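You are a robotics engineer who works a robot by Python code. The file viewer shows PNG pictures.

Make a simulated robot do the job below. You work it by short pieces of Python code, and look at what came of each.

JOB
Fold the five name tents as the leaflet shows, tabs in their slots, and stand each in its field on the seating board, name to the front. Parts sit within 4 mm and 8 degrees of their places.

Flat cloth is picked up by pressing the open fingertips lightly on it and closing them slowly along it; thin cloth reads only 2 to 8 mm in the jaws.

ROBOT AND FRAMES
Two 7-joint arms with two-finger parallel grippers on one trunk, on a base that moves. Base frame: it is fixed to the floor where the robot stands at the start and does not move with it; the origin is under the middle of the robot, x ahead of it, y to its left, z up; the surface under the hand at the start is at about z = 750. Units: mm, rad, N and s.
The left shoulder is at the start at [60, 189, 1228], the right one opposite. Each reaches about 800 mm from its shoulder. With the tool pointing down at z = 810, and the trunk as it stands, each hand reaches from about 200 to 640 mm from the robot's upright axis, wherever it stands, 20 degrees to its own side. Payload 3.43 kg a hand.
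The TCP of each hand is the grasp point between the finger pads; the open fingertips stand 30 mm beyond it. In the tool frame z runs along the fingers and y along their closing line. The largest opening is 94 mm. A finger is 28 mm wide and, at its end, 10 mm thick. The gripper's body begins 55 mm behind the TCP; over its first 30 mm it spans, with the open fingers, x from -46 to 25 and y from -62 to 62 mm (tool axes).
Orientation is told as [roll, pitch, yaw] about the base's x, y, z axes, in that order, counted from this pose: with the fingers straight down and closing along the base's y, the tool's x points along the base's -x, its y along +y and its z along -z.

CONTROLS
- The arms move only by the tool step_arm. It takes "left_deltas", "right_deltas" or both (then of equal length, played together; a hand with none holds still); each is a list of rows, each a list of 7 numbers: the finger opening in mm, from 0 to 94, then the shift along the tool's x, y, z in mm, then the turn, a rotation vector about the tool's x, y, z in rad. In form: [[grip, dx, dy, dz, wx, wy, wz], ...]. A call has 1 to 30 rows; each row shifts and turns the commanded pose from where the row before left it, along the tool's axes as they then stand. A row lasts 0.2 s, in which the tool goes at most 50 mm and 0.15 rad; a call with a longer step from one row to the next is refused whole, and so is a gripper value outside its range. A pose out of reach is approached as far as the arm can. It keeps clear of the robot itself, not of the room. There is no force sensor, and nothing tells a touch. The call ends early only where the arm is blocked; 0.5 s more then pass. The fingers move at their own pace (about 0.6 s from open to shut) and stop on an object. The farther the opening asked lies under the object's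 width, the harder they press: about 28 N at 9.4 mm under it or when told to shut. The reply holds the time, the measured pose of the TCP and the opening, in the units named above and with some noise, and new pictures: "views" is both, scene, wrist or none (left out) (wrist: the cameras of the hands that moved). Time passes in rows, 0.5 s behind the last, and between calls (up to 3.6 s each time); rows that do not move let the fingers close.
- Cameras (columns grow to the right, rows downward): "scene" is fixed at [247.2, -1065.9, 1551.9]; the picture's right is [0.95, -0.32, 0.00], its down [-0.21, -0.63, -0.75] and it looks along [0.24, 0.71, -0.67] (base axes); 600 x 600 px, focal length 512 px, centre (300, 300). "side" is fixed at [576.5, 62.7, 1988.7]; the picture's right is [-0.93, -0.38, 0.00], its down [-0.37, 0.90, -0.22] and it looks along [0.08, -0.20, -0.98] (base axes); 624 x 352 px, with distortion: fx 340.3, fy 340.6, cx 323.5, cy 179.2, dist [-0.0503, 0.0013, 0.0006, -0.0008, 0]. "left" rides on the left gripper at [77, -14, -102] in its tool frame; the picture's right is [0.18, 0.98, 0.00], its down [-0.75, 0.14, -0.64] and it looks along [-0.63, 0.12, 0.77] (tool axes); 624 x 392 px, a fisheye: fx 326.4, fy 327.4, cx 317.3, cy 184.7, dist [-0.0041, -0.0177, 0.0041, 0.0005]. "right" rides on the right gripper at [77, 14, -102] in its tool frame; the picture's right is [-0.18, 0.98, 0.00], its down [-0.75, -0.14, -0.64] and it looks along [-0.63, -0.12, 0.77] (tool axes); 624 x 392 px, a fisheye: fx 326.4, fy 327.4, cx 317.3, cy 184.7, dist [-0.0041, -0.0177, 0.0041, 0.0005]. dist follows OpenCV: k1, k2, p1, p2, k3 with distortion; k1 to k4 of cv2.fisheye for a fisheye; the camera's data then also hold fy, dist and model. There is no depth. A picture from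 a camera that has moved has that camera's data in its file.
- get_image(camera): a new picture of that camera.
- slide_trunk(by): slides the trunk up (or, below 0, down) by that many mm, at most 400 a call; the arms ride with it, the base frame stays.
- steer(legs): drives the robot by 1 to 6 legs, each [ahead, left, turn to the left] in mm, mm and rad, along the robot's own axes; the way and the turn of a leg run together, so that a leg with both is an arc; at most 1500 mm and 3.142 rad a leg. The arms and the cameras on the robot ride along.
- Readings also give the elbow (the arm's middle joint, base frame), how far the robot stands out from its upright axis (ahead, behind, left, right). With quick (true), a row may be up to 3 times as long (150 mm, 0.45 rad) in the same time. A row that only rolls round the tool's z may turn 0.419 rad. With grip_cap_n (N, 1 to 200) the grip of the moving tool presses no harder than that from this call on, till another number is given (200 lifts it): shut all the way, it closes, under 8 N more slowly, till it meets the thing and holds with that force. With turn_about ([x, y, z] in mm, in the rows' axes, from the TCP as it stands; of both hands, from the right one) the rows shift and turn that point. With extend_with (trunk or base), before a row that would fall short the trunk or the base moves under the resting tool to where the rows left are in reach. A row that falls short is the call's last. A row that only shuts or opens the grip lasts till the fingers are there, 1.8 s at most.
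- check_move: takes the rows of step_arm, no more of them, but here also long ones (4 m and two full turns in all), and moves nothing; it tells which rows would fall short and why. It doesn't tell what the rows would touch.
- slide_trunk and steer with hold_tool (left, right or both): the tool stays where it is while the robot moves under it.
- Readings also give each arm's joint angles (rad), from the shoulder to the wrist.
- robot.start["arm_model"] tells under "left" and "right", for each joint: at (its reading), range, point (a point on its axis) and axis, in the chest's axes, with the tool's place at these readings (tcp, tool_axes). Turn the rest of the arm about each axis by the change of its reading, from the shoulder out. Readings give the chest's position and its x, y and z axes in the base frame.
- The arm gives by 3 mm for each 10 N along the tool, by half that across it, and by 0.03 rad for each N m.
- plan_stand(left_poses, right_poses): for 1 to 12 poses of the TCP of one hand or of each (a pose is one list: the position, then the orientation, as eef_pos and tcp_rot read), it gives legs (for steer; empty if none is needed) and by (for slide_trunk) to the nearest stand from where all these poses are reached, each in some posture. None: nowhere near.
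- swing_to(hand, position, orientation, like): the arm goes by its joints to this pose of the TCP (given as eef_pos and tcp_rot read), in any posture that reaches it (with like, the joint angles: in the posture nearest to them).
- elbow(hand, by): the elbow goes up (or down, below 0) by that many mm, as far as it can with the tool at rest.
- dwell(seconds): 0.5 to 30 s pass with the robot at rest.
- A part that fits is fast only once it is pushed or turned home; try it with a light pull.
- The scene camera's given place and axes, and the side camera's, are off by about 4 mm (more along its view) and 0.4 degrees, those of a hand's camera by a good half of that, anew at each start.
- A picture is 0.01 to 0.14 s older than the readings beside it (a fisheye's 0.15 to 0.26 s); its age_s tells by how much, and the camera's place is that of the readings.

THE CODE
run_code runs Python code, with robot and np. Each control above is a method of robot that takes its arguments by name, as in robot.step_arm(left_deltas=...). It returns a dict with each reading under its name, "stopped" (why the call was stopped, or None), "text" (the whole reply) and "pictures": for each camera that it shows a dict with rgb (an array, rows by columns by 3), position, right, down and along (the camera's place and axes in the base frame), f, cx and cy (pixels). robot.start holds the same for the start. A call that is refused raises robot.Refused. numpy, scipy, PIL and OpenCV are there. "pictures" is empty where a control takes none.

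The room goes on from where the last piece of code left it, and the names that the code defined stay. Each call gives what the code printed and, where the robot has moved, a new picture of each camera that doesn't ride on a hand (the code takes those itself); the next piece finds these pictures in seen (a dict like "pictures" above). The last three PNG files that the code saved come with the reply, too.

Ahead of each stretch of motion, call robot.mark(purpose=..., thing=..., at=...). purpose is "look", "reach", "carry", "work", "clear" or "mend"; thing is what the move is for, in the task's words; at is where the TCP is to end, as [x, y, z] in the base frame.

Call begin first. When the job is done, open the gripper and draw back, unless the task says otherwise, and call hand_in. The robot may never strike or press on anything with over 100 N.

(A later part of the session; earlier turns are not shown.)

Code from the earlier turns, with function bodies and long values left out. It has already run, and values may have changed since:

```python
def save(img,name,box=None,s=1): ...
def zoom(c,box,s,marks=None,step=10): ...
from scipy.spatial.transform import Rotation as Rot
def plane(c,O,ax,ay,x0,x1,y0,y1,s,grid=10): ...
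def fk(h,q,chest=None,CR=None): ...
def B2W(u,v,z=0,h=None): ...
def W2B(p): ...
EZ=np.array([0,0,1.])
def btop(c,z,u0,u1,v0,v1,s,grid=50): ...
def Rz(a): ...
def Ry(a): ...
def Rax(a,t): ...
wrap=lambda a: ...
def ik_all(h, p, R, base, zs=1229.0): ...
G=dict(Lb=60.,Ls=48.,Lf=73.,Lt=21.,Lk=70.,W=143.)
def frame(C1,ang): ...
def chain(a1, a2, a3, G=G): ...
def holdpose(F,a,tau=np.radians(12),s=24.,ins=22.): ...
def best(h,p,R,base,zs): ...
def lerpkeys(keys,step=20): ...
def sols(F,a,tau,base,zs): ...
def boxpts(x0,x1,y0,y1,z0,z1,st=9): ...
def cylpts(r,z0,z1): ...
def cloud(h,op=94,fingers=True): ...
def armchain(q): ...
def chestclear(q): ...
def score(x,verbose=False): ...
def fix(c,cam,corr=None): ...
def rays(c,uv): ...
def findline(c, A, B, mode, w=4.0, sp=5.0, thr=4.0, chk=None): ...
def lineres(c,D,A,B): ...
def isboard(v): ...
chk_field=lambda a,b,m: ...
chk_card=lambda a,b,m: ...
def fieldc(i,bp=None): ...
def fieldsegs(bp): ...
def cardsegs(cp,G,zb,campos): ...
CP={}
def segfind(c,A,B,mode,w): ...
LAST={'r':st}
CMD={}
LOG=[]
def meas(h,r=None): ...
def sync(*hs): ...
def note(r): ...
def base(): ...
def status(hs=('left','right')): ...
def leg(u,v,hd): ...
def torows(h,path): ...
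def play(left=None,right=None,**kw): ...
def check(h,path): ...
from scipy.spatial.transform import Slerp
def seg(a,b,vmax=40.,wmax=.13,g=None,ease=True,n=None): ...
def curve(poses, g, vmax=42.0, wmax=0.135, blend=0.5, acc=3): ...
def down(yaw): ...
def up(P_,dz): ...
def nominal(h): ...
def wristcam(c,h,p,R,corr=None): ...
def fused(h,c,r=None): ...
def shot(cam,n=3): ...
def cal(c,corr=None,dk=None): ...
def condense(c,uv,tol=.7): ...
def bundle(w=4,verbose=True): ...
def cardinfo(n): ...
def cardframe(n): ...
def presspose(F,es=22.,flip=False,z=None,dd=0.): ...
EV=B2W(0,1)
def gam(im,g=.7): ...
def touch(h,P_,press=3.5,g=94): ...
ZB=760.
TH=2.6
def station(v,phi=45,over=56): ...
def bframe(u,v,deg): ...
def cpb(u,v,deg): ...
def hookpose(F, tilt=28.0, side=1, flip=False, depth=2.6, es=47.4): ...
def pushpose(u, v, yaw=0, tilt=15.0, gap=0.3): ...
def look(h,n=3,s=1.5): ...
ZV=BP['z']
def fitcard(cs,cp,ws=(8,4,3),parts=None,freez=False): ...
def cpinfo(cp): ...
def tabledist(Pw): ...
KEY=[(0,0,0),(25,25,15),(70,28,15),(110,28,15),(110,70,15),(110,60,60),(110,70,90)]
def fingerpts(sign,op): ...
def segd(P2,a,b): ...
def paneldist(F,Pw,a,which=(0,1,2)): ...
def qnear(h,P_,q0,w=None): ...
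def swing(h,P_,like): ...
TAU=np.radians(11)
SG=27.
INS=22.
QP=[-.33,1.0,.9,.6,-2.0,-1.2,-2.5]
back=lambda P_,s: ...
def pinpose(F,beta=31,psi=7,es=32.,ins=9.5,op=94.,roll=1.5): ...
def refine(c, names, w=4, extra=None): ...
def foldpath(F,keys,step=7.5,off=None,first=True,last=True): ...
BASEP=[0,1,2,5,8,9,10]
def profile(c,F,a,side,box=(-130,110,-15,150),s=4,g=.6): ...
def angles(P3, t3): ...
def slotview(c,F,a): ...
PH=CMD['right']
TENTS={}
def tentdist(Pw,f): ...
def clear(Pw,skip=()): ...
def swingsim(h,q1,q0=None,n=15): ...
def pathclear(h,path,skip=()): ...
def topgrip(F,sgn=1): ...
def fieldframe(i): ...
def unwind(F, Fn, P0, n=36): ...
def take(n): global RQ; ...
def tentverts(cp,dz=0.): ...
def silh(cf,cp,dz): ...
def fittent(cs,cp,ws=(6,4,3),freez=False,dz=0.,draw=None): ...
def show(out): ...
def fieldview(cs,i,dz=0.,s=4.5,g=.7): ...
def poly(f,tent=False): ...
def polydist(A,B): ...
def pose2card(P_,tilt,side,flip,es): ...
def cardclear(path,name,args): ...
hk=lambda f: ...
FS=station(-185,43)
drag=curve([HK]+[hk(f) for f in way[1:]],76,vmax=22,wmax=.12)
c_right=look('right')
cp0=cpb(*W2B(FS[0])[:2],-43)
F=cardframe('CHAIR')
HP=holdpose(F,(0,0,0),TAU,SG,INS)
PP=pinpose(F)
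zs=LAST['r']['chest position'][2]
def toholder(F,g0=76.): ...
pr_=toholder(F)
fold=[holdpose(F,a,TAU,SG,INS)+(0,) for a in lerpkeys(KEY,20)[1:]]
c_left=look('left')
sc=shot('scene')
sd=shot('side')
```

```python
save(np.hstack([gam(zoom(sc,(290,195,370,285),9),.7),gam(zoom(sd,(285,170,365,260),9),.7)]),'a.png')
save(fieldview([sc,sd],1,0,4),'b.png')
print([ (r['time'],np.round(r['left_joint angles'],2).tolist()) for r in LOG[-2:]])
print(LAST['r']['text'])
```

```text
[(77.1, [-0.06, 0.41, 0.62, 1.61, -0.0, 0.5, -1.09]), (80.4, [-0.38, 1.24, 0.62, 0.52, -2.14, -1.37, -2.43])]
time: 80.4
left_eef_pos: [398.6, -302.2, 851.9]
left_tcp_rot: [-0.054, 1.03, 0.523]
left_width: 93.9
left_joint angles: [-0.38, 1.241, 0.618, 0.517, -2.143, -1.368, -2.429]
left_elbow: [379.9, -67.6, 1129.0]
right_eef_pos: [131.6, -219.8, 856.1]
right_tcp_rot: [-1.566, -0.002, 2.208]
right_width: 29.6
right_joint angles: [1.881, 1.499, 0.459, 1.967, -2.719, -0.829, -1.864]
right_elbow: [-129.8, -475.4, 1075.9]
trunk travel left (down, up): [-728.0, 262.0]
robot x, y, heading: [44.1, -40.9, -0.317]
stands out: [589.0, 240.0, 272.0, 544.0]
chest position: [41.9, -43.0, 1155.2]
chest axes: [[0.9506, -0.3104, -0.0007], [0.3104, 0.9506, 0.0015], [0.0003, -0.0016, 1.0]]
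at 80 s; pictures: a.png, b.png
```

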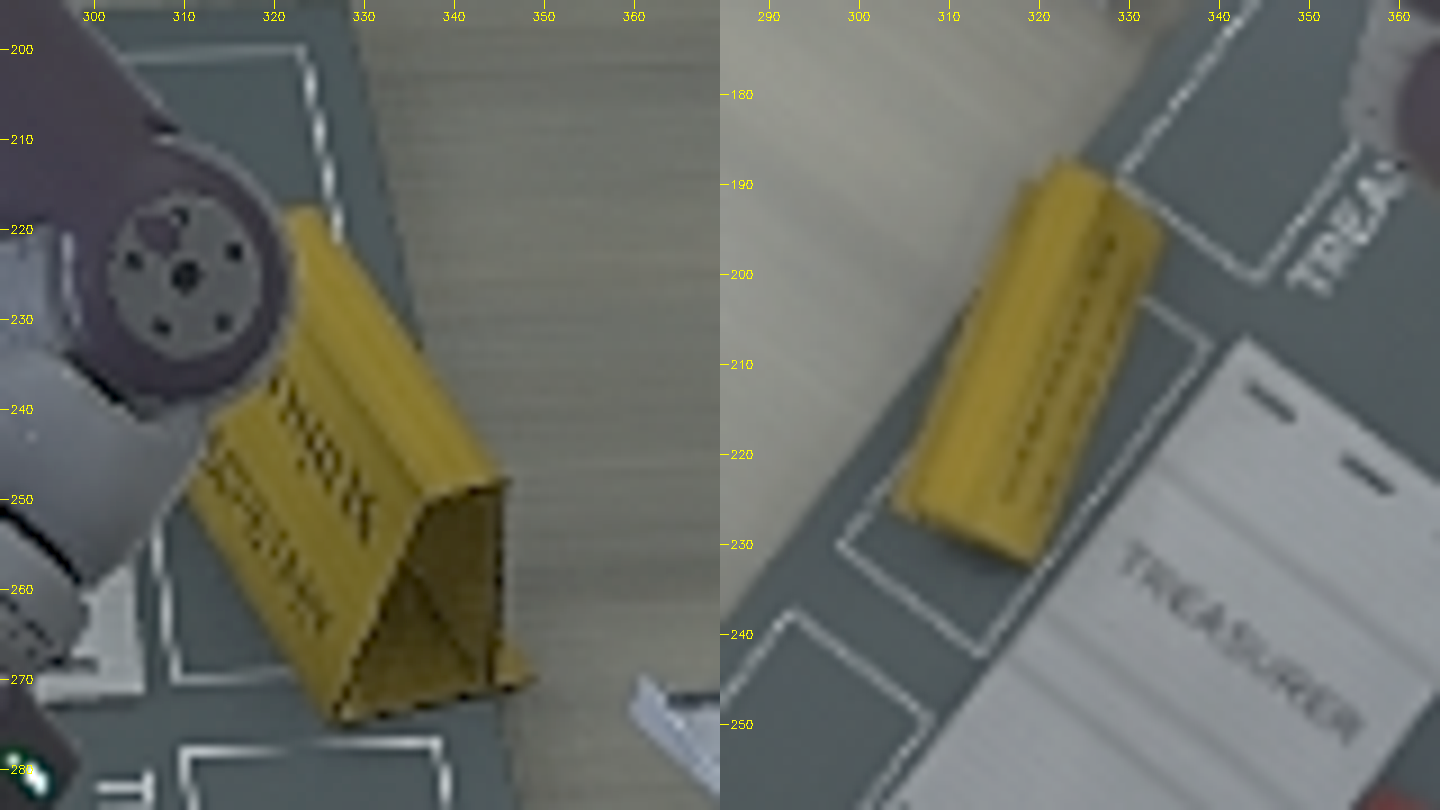

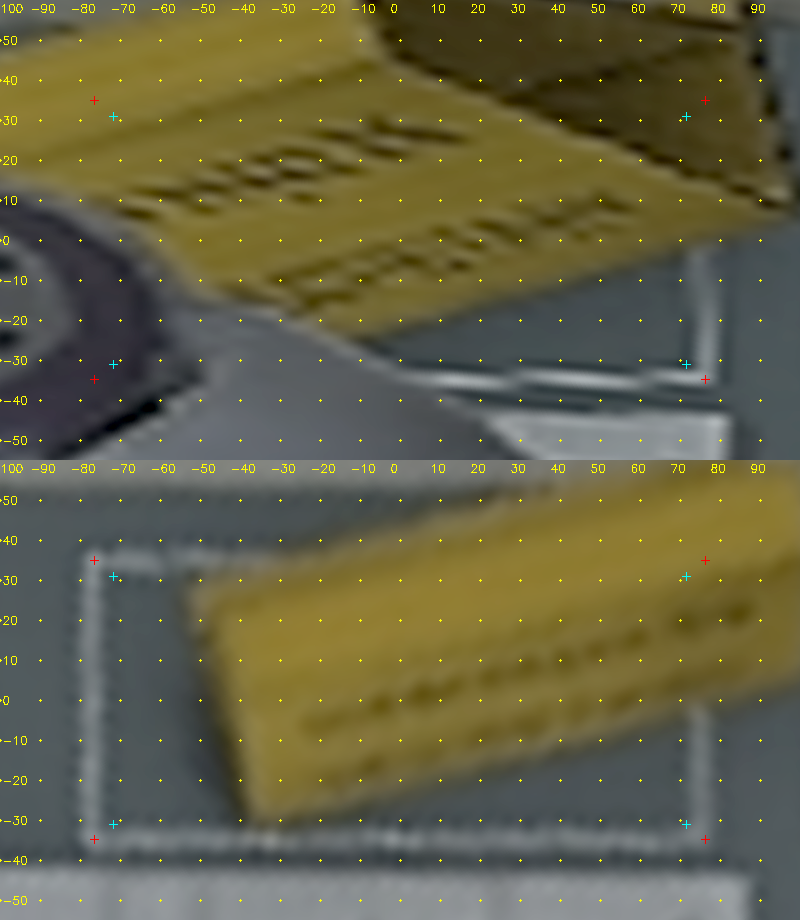

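```python
CP['SECRETARY']=show(fittent([cal(sc),cal(sd)],cpb(623,84,15),ws=(4,3,2),draw='a.png')); TENTS['SECRETARY']=cardframe('SECRETARY')
def leangrip(F,lean=22.,depth=24.,dd=0.):
    # left hand, pointing down and towards -d, camera uppermost; lowest fingertip corner at d=dd
    C1,e,d=F; t=np.radians(lean); z=-d*np.sin(t)-EZ*np.cos(t); x=-d*np.cos(t)+EZ*np.sin(t)
    eg=(48.6+(71.5-depth)*np.tan(np.radians(20))-1.3)/2
    cp=C1+eg*e+dd*d; cp[2]=ZB+72.7-depth
    return cp+14*x-30*z,np.array([x,np.cross(z,x),z]).T
def negbest(h,P_,b=None,zs=1155):
    o=ik_all(h,*P_,b or base(),zs); o=o[(o[:,5]<0)&(o[:,4]<0)&(o[:,6]<0)]
    return np.round(o[o[:,7].argmax()],2) if len(o) else None
F=cardframe('CHAIR')
for lean in (15,22,30,38):
    print(lean)
    for nm,f in (('station',F),('f0',fieldframe(0)),('f1',fieldframe(1)),('sec',TENTS['SECRETARY']),('f2',fieldframe(2))): print('  ',nm,negbest('left',leangrip(f,lean)))
```

```text
([624.4, 81.3], 15.0) (12, 0.92, 0.0)
15
   station [-0.82  1.    0.16  1.56 -2.55 -0.48 -2.08  0.31]
   f0 [ 0.42  1.37 -0.01  0.91 -2.85 -0.99 -2.1   0.02]
   f1 [ 0.07  1.28 -0.06  1.22 -2.75 -0.74 -1.88  0.11]
   sec [ 0.02  1.25  0.05  1.12 -2.74 -0.69 -1.57  0.12]
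   f2 [-0.27  1.28  0.17  0.82 -2.8  -0.81 -1.47  0.06]
22
   station [-0.76  0.99  0.24  1.5  -2.38 -0.57 -2.29  0.48]
   f0 [ 0.46  1.42  0.04  0.74 -2.75 -1.13 -2.18  0.11]
   f1 [ 0.13  1.28 -0.02  1.18 -2.6  -0.8  -2.04  0.27]
   sec [ 0.07  1.22  0.1   1.12 -2.54 -0.69 -1.79  0.33]
   f2 [-0.23  1.32  0.04  0.98 -2.6  -0.77 -1.68  0.27]
30
   station [-0.69  0.91  0.48  1.29 -2.28 -0.72 -2.42  0.58]
   f0 [ 0.51  1.6  -0.07  0.57 -2.66 -1.32 -2.21  0.2 ]
   f1 [ 0.18  1.21  0.24  0.96 -2.47 -0.92 -2.16  0.39]
   sec [ 0.13  1.21  0.15  1.12 -2.32 -0.74 -2.02  0.54]
   f2 [-0.17  1.28  0.14  0.95 -2.39 -0.79 -1.89  0.47]
38
   station [-0.62  0.81  0.87  0.9  -2.27 -0.91 -2.42  0.58]
   f0 None
   f1 [ 0.24  1.3   0.16  0.94 -2.36 -1.03 -2.27  0.5 ]
   sec [ 0.19  1.16  0.34  0.97 -2.17 -0.83 -2.17  0.69]
   f2 [-0.12  1.24  0.34  0.8  -2.23 -0.87 -2.04  0.63]
at 80 s; pictures: a.png
```

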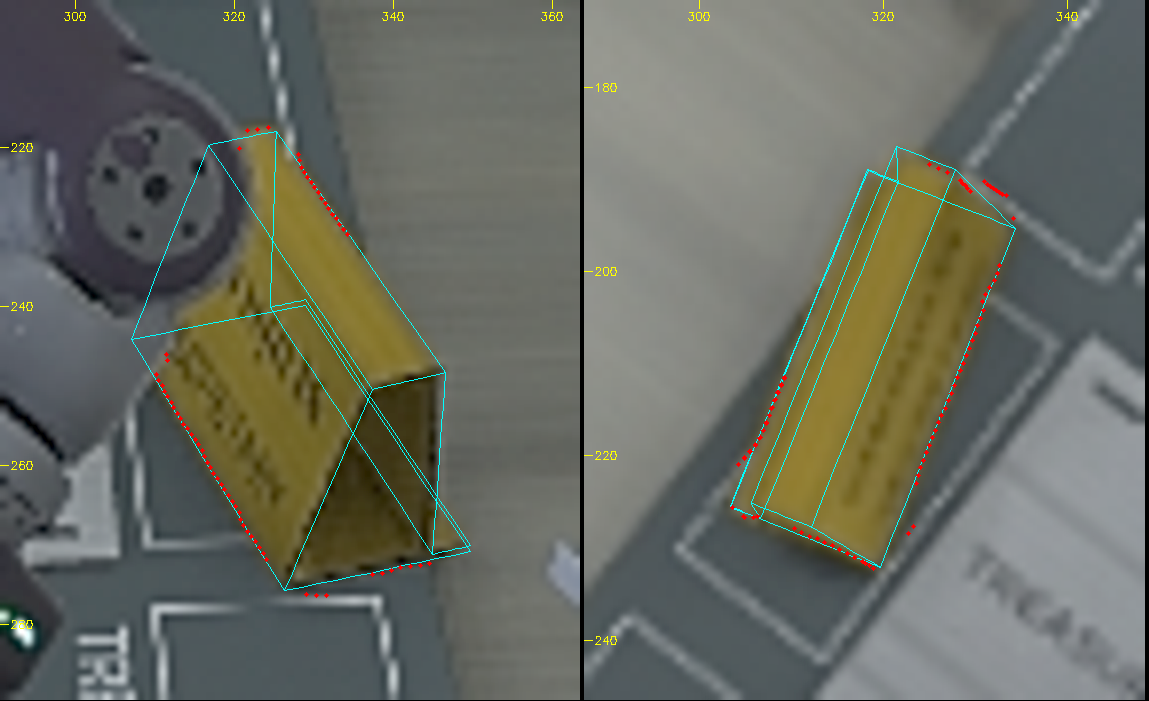

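```python
def engage(name):
    global F,HP,PP,c_left,c_right,sc,sd
    F=cardframe(name); HP=holdpose(F,(0,0,0),TAU,SG,INS); PP=pinpose(F)
    print('pin hand clearance to tents',[round(tentdist(cloud('left')@PP[1].T+PP[0],f)) for f in TENTS.values()])
    assert all(tentdist(cloud('left')@PP[1].T+PP[0],f)>20 for f in TENTS.values())
    pl=curve([CMD['left'],up(PP,4)],94,vmax=25)+seg(up(PP,4),up(PP,-3),vmax=2.5,g=94,ease=False)
    pr_=curve([CMD['right'],back(HP,38),HP],30,vmax=26,blend=.35)
    pr_=[(p,R,g if i<len(pr_)-2 else 18.) for i,(p,R,g) in enumerate(pr_)]
    tr=np.array([[(p-HP[0])@HP[1][:,2],(p-HP[0])[2]] for p,R,g in pr_]); print(np.round(tr).tolist())
    assert not ((tr[:,0]>-28)&(tr[:,1]>7)).any()
    robot.mark(purpose='reach',thing='hold down the base and take the back panel of '+name,at=HP[0].tolist())
    play(pl,pr_); status()
    c_left=look('left'); c_right=look('right',s=0); sc=shot('scene'); sd=shot('side')
    print(cardinfo(name)); cp=show(fitcard([cal(c) for c in (c_left,sc,sd)],CP[name],ws=(4,3)))
    CP[name]=cp; F=cardframe(name); C1,e,d=F
    a=plane(cal(c_right),C1-d*G['W']/2,e,EZ,-175,-55,-20,20,10,5)
    b=plane(cal(c_left),C1+EZ*(ZV+TH-C1[2]),e,d,-170,70,-85,85,5)
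    save(gam(np.vstack([a,b]),.6),'a.png')
engage('CHAIR')
```

```text
pin hand clearance to tents [52]
[[-37.0, 87.0], [-37.0, 70.0], [-38.0, 44.0], [-38.0, 19.0], [-25.0, 0.0], [-8.0, -0.0], [0.0, 0.0]]
left uvz [ 462.9 -190.2  791.3] dev [0.3 0.1 2.9] rot dev [0. 7. 0.] w 93.9 q [-0.38  1.54  0.45  0.38 -2.14 -1.38 -2.41]
right uvz [ 207.3 -147.9  763.8] dev [0.1 0.5 2.5] rot dev [-0. -1.  0.] w 17.5 q [ 1.74  1.83  0.45  1.62 -2.57 -0.9  -1.96]
t 82.5 base [ 53. -28.] -3.5 chest z 1155.2
left tool-cmd [1.2 0.3 2.7] [ 0.  9. -0.]
right tool-cmd [-0.8  0.3  1.9] [ 1. -0. -1.]
(array([ 344.2, -186. ]), np.float64(-49.2))
([344.0, -187.0], -49.2) (30, 1.06, 0.0)
at 82 s; pictures: scene, side, left.png, a.png
```

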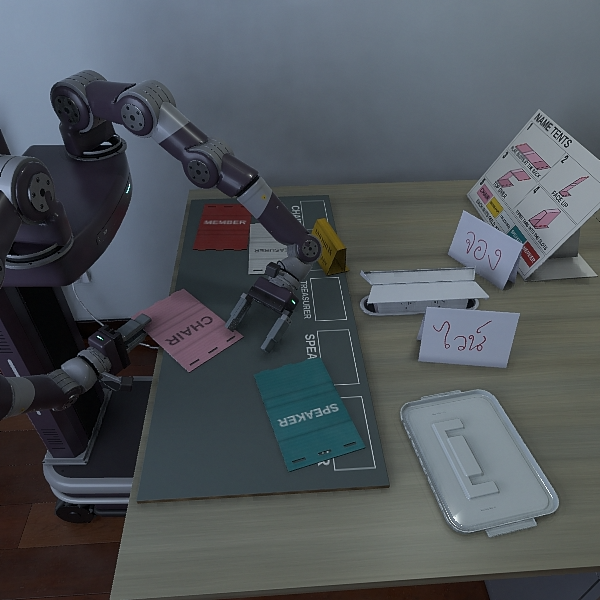

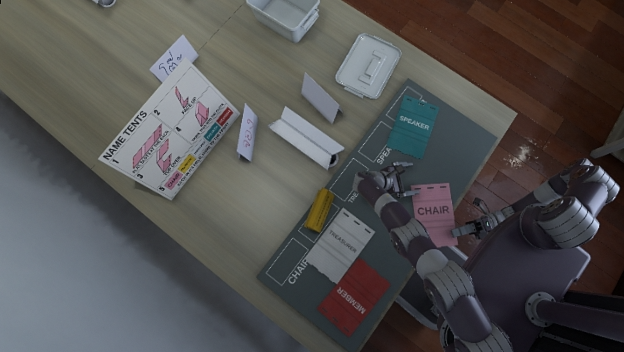

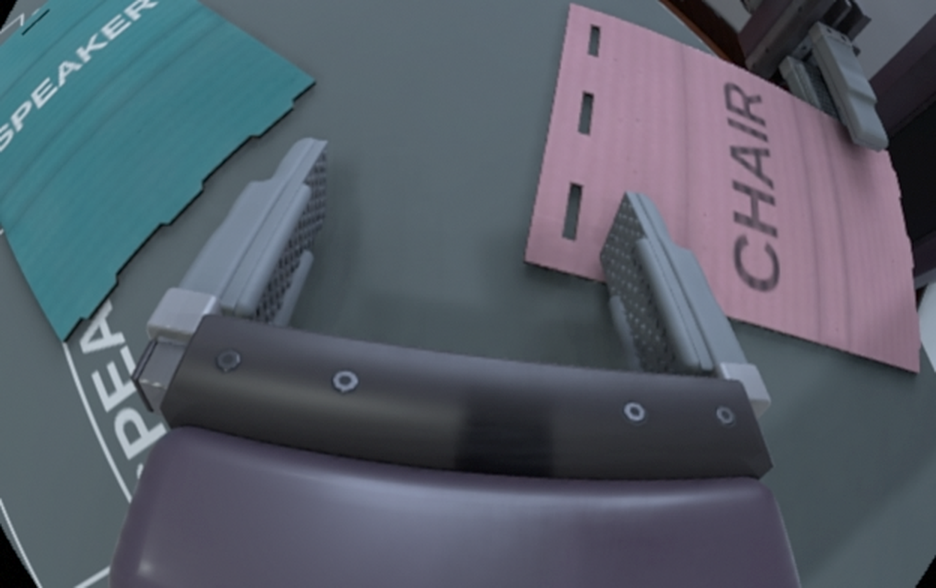

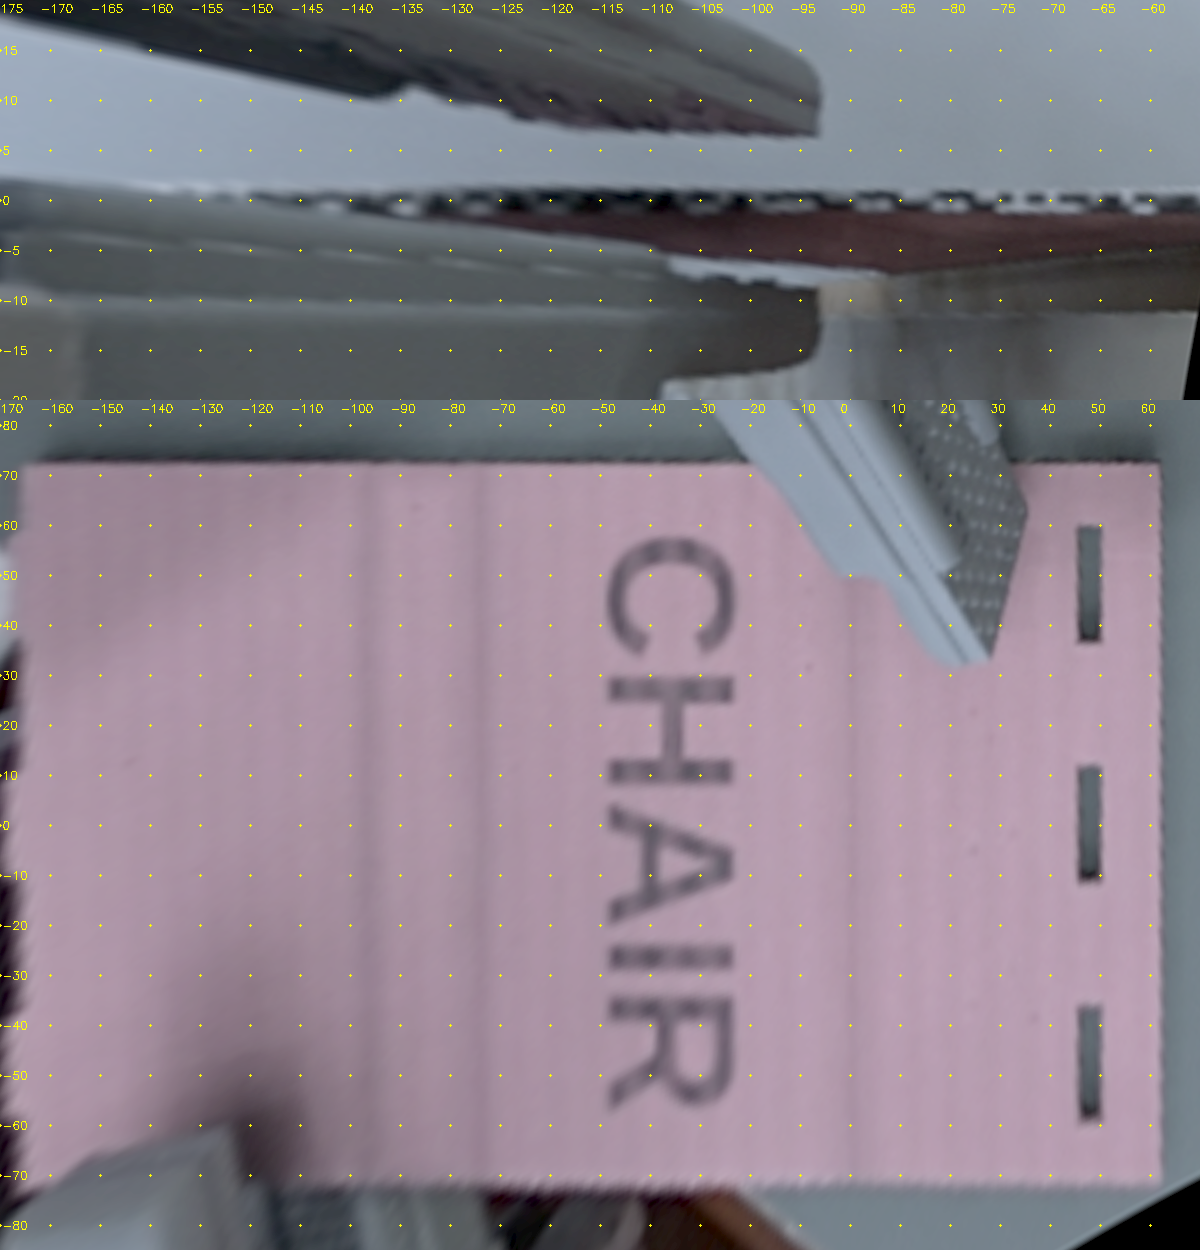

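```python
def slotview(c,F,a):
    cl=cal(c); C1,e,d=F
    i1=gam(zoom(c,(340,0,440,190),5),.6); i2=gam(plane(cl,C1+EZ*(ZV+TH-C1[2]),-e,-d,-70,-25,-80,80,5.94,5),.6)
    i3=profile(c,F,a,1,(-10,75,-8,87),10)
    return np.hstack([i1[:949],i2[:949],i3[:949]])
FOLD=[(0,0,0),(18,22,14),(40,28,15),(110,28,15),(110,70,15),(110,66,45),(110,57,82),angles(np.array([47.4,76.6]),270)]
def fold(name,off):
    global c_left,c_right,HP
    CMD['right']=(CMD['right'][0]+off,CMD['right'][1]); HP=holdpose(F,(0,0,0),TAU,SG,INS)
    path=foldpath(F,FOLD); t=check('right',[HP+(0,)]+path[1::2]+[path[-1]]); print(len(path),t); assert 'every row' in t
    robot.mark(purpose='work',thing='fold '+name+': face up, top over, tabs to the slots',at=path[-1][0].tolist())
    play(right=[HP+(8.,),HP+(0.,)]); status(['right']); assert LAST['r']['right_width']<4
    play(right=path[:21]); 
    if not LAST['r'].get('stopped'): play(right=path[21:])
    status(); c_left=look('left',4); c_right=look('right')
    save(slotview(c_left,F,FOLD[-1]),'a.png')
fold('CHAIR',B2W(-.3,.3,1.7))
```

```text
39 every row is in reach
right uvz [ 207.2 -150.   761.8] dev [ 0.3 -0.7  0.5] rot dev [3. 0. 2.] w 1.5 q [ 1.73  1.84  0.44  1.61 -2.56 -0.91 -1.96]
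t 83.3 base [ 53. -28.] -3.5 chest z 1155.3
left uvz [ 463.6 -190.2  790.5] dev [0.9 0.1 2.1] rot dev [ 1. 12. -3.] w 93.9 q [-0.38  1.54  0.45  0.38 -2.14 -1.38 -2.41]
right uvz [ 315.8 -276.6  814.8] dev [ 0.8 -2.  -1.8] rot dev [-2.  4.  3.] w 1.5 q [ 1.18  1.57  0.11  2.02 -1.8  -1.2   2.58]
t 91.8 base [ 53. -28.] -3.5 chest z 1153.8
left tool-cmd [0.9 0.1 2.2] [ 1. 12. -2.]
right tool-cmd [ 1.  -2.6 -1.9] [-2.  5.  3.]
at 92 s; pictures: scene, side, left.png, right.png, a.png
```

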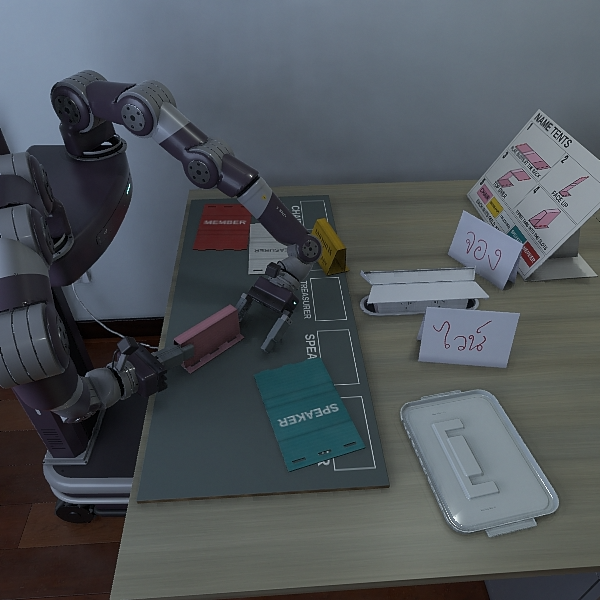

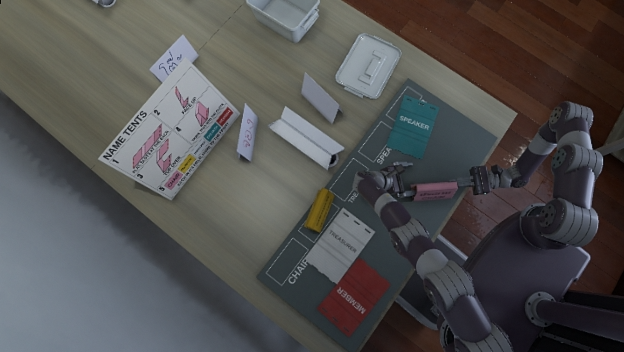

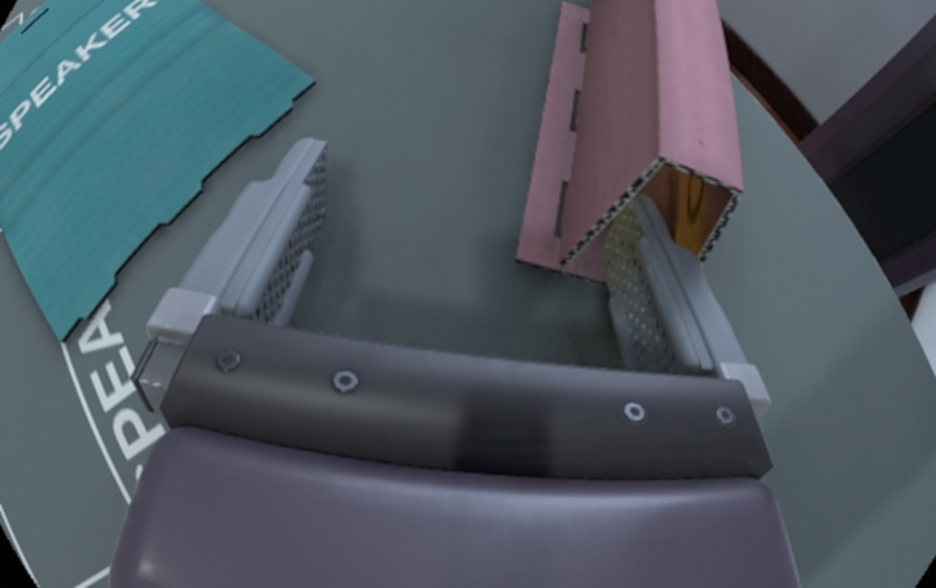

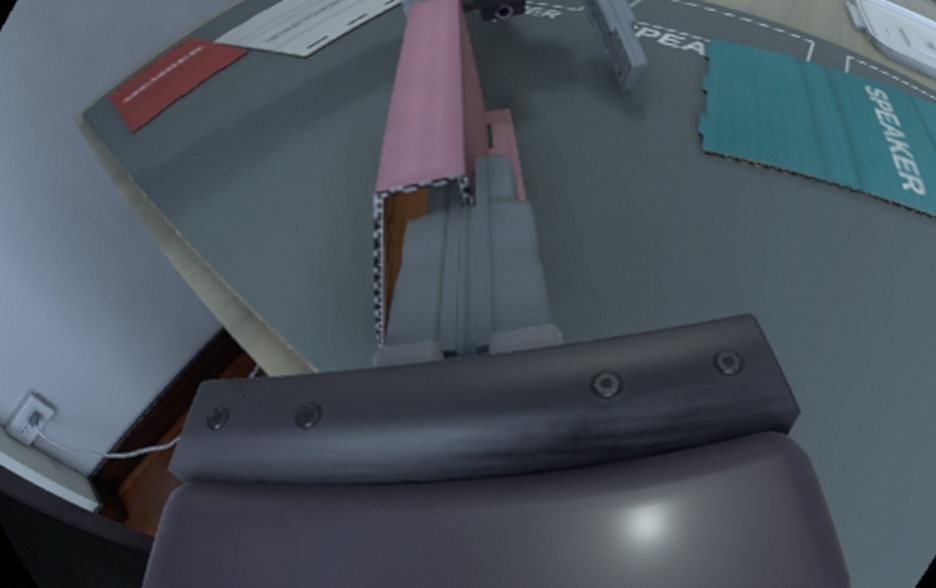

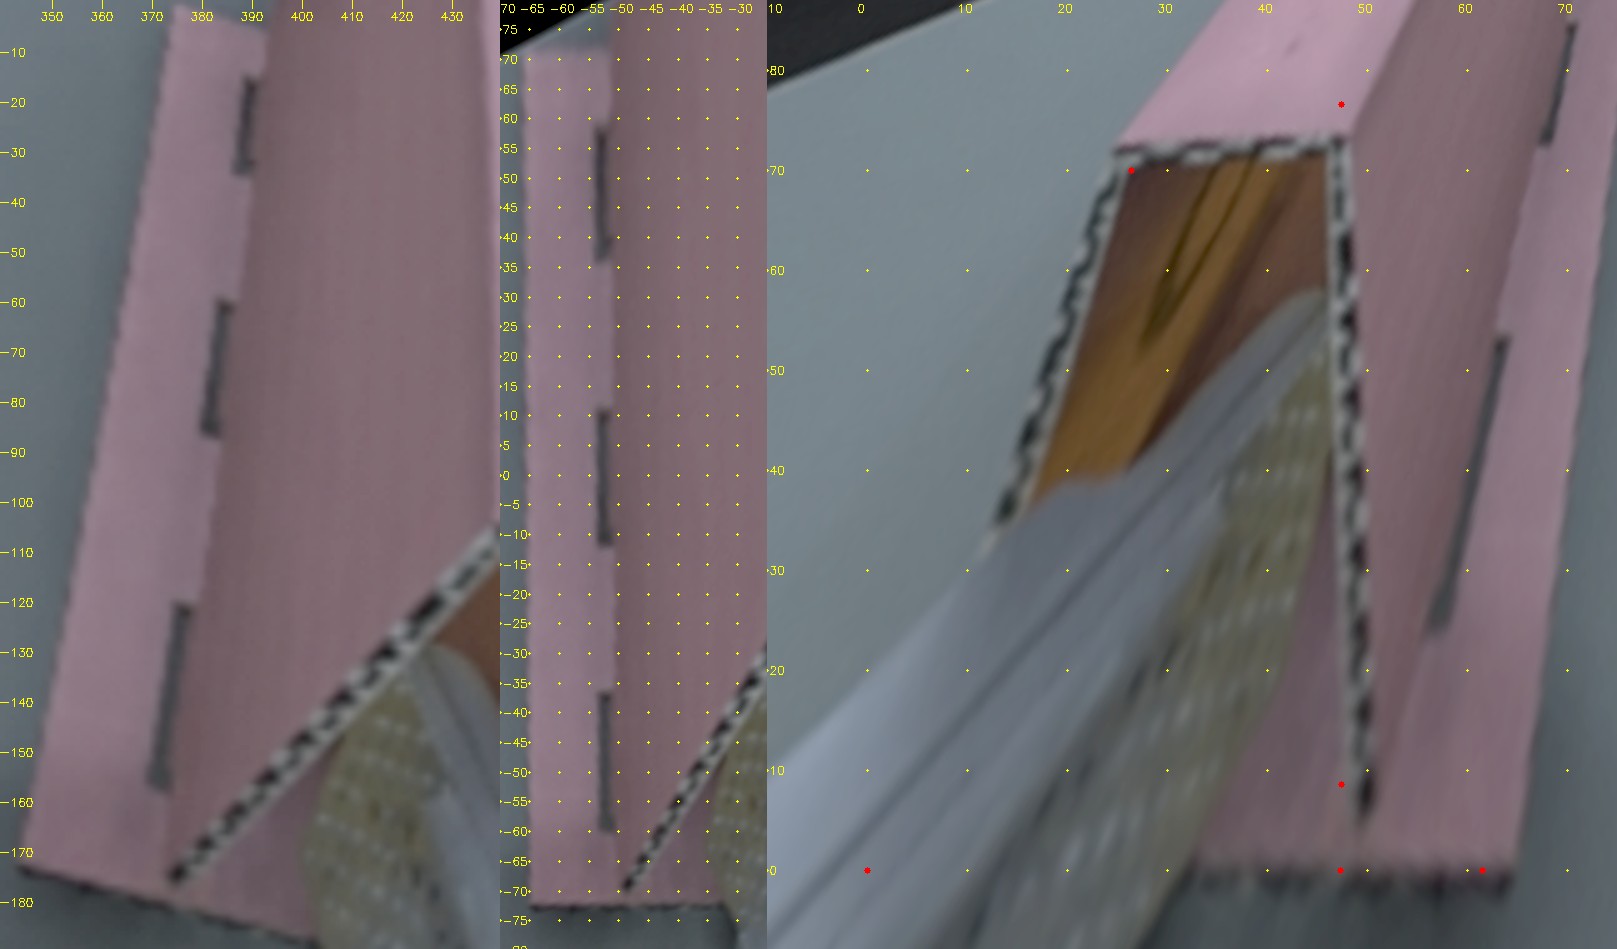

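```python
def presshome(name,de,dz,rot=0.):
    global c_left,c_right,PH
    C1,e,d=F; P0=CMD['right']; piv=C1+47.4*e; Rr=Rax(d,np.radians(rot))
    Pa=(piv+Rr@(P0[0]-piv)+de*e,Rr@P0[1]); PH=up(Pa,-dz)
    robot.mark(purpose='work',thing='press the three tabs of '+name+' into the slots',at=PH[0].tolist())
    play(right=[up(Pa,-.5)+(0.,)]+seg(up(Pa,-.5),PH,n=3,g=0.,ease=False)); status()
    c_left=look('left',4,s=0); save(slotview(c_left,F,(110,70,90)),'a.png')
presshome('CHAIR',.6,6.2,1.0)
```

```text
left uvz [ 461.4 -189.8  792. ] dev [-1.3  0.4  3.6] rot dev [ 0. 10. -1.] w 93.7 q [-0.38  1.54  0.44  0.38 -2.14 -1.38 -2.41]
right uvz [ 317.2 -277.6  813.6] dev [ 1.1 -1.8  3.2] rot dev [ 5. -3.  5.] w 1.5 q [ 1.18  1.58  0.1   2.01 -1.8  -1.21  2.62]
t 93.0 base [ 53. -28.] -3.5 chest z 1153.7
left tool-cmd [-0.4 -0.   2.6] [ 1. 10. -1.]
at 93 s; pictures: scene, side, a.png
```

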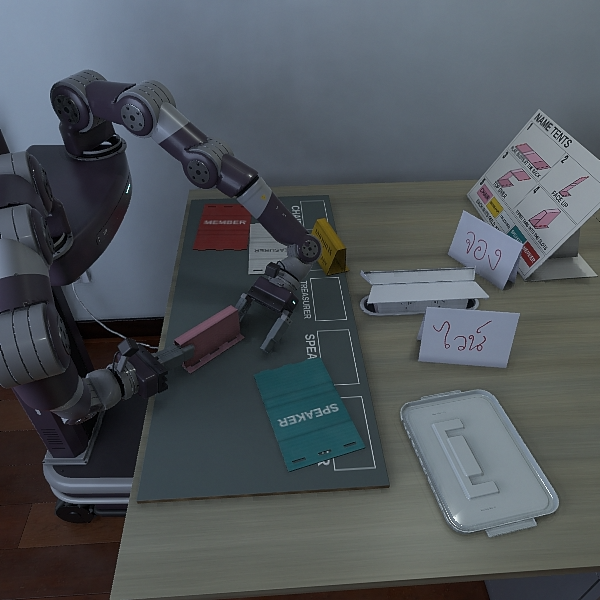

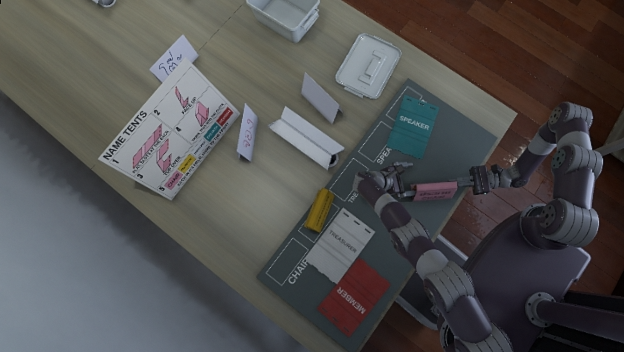

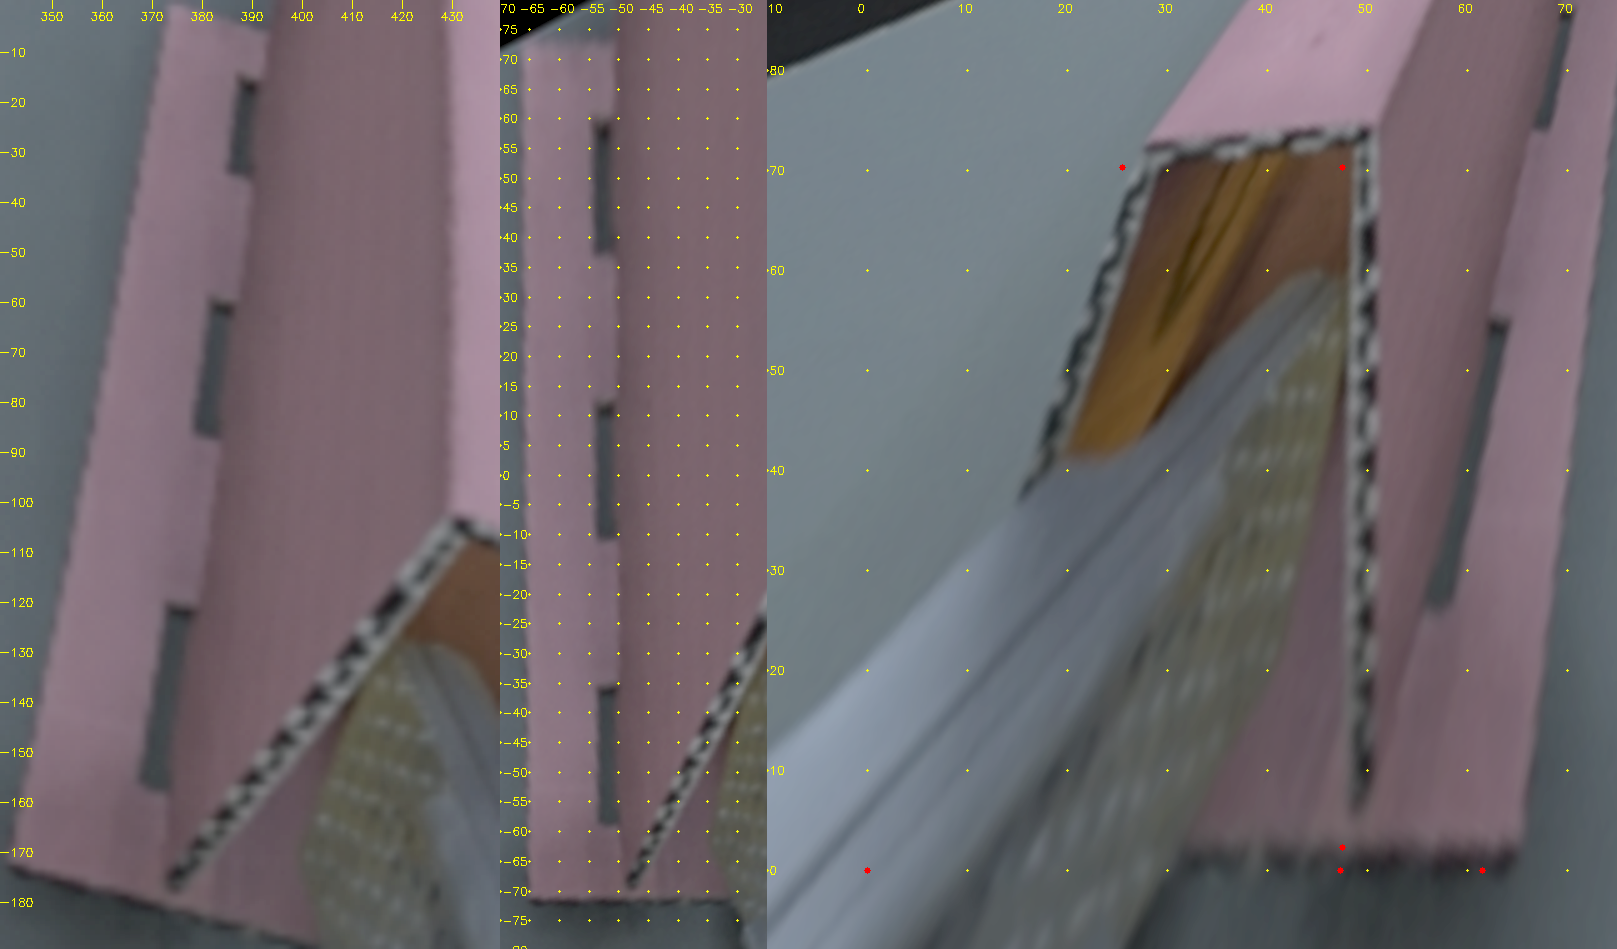

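```python
C1,e,d=F
A=up(PH,5.8); B=(A[0]+2.0*e,A[1])
robot.mark(purpose='mend',thing='line up the tabs of CHAIR with the slots',at=B[0].tolist())
play(right=[up(PH,3)+(0.,),A+(0.,),B+(0.,)]); status()
c_left=look('left',4,s=0); save(slotview(c_left,F,(110,70,90)),'a.png')
```

```text
left uvz [ 464.2 -192.6  791.2] dev [ 1.5 -2.3  2.8] rot dev [ 3. 10. -1.] w 93.9 q [-0.38  1.54  0.45  0.38 -2.14 -1.38 -2.41]
right uvz [ 319.3 -279.1  814.4] dev [ 2.  -1.8 -1.8] rot dev [ 4.  1. 10.] w 1.5 q [ 1.17  1.57  0.1   2.01 -1.8  -1.21  2.62]
t 93.8 base [ 53. -28.] -3.5 chest z 1154.4
left tool-cmd [ 1.5 -1.8  2.5] [ 2. 11. -1.]
at 94 s; pictures: scene, side, a.png
```

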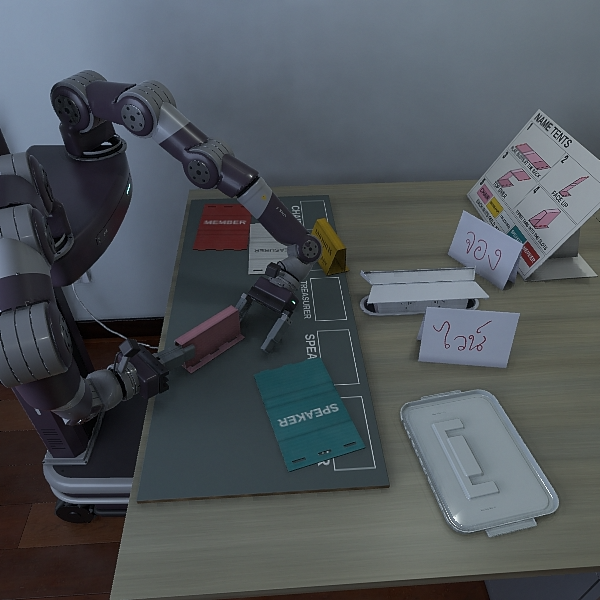

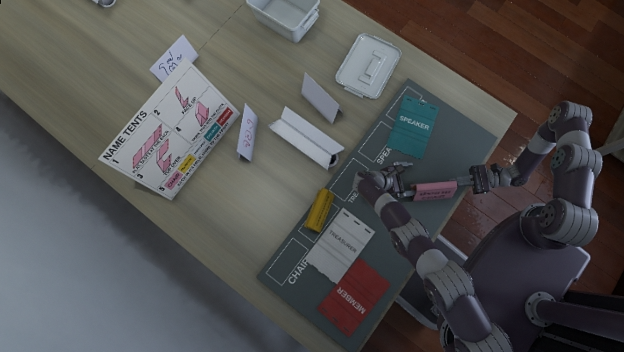

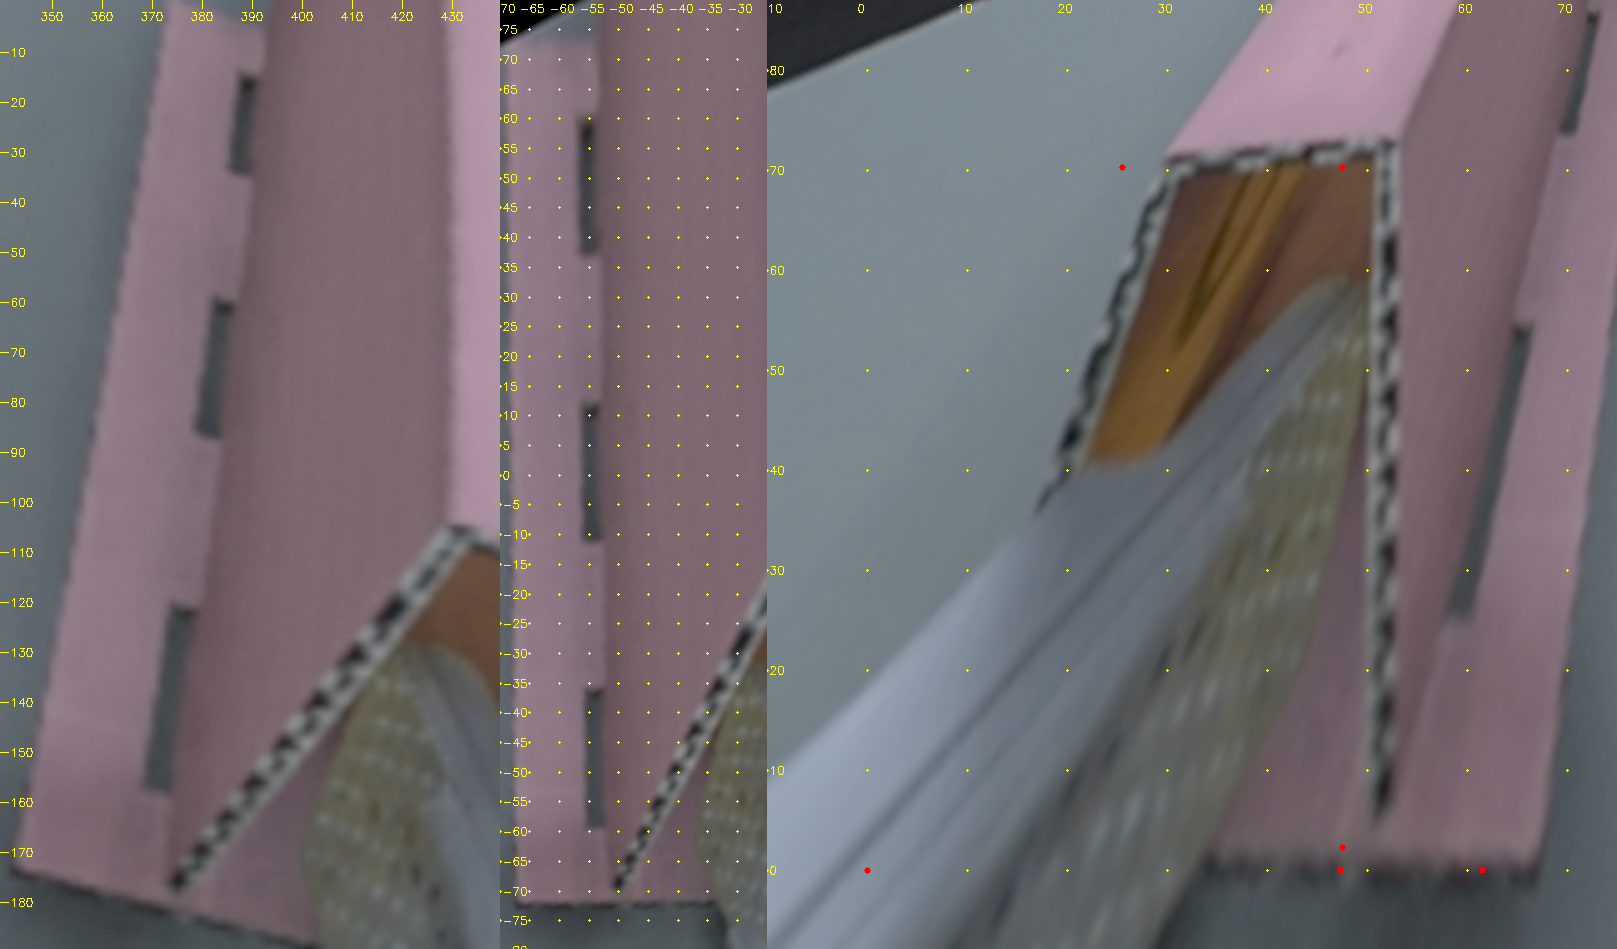

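```python
P0=CMD['right']; piv=C1+52*e+55*EZ; Rr=Rax(d,np.radians(-1.8))
B=(piv+Rr@(P0[0]-piv)+1.0*EZ,Rr@P0[1]); print(np.round([(Rr@(-55*EZ))@e,(Rr@(17*EZ))@e],2))
play(right=[up(P0,1)+(0.,),B+(0.,)]); status()
c_left=look('left',4,s=0); save(slotview(c_left,F,(110,70,90)),'a.png')
```

```text
[ 1.73 -0.53]
left uvz [ 464.4 -192.5  791.2] dev [ 1.7 -2.2  2.8] rot dev [ 3. 10. -3.] w 93.9 q [-0.38  1.54  0.45  0.38 -2.14 -1.38 -2.41]
right uvz [ 319.3 -278.8  814.8] dev [ 2.  -1.5 -2.4] rot dev [ 2. -1.  4.] w 1.5 q [ 1.17  1.57  0.11  2.02 -1.79 -1.21  2.57]
t 94.5 base [ 53. -28.] -3.5 chest z 1154.5
left tool-cmd [ 1.6 -1.7  2.5] [ 2. 11. -3.]
at 95 s; pictures: scene, side, a.png
```

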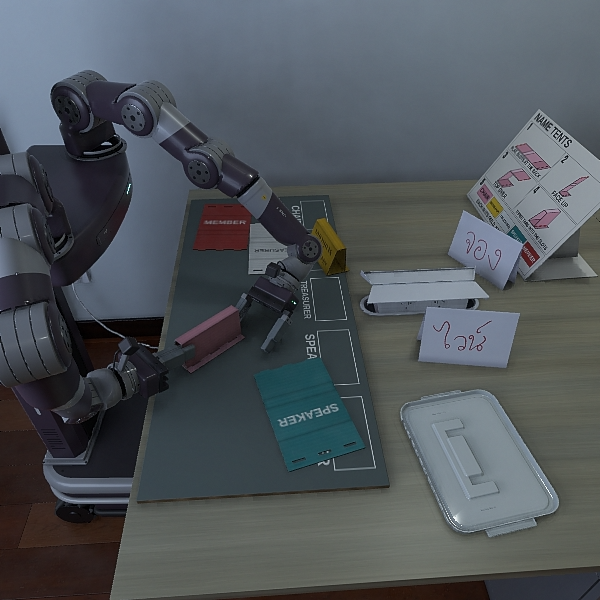

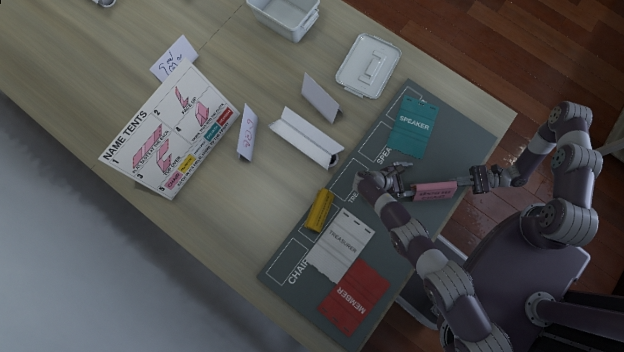

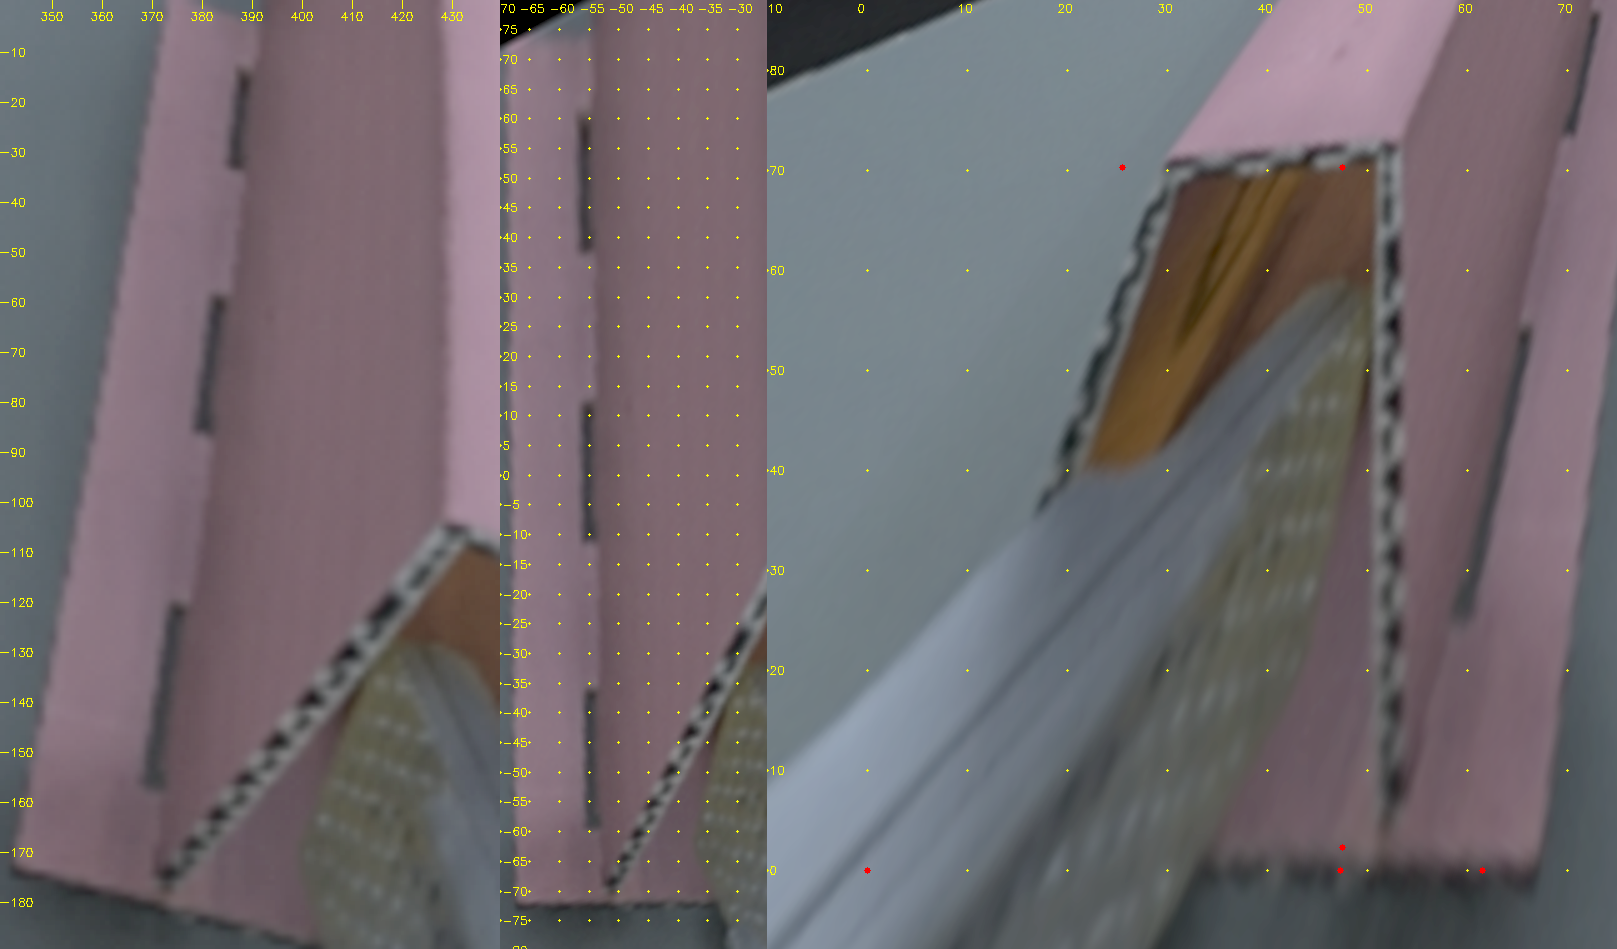

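```python
P0=CMD['right']; Rr=Rax(d,np.radians(-.5)); A=(piv+Rr@(P0[0]-piv),Rr@P0[1]); PH=up(A,-7)
robot.mark(purpose='work',thing='press the three tabs of CHAIR into the slots',at=PH[0].tolist())
play(right=[up(A,-.7)+(0.,)]+seg(up(A,-.7),PH,n=3,g=0.,ease=False)); status()
c_left=look('left',4,s=0); save(slotview(c_left,F,(110,70,90)),'a.png')
```

```text
left uvz [ 464.4 -192.6  791.1] dev [ 1.7 -2.3  2.7] rot dev [ 2.  8. -3.] w 93.8 q [-0.38  1.54  0.44  0.38 -2.14 -1.38 -2.41]
right uvz [ 318.2 -279.1  810.2] dev [ 0.8 -1.8  0. ] rot dev [15.  3. -0.] w 1.5 q [ 1.18  1.59  0.11  2.   -1.79 -1.22  2.58]
t 95.6 base [ 53. -28.] -3.5 chest z 1154.9
left tool-cmd [ 1.6 -1.6  2.6] [ 2.  8. -3.]
at 96 s; pictures: scene, side, a.png
```

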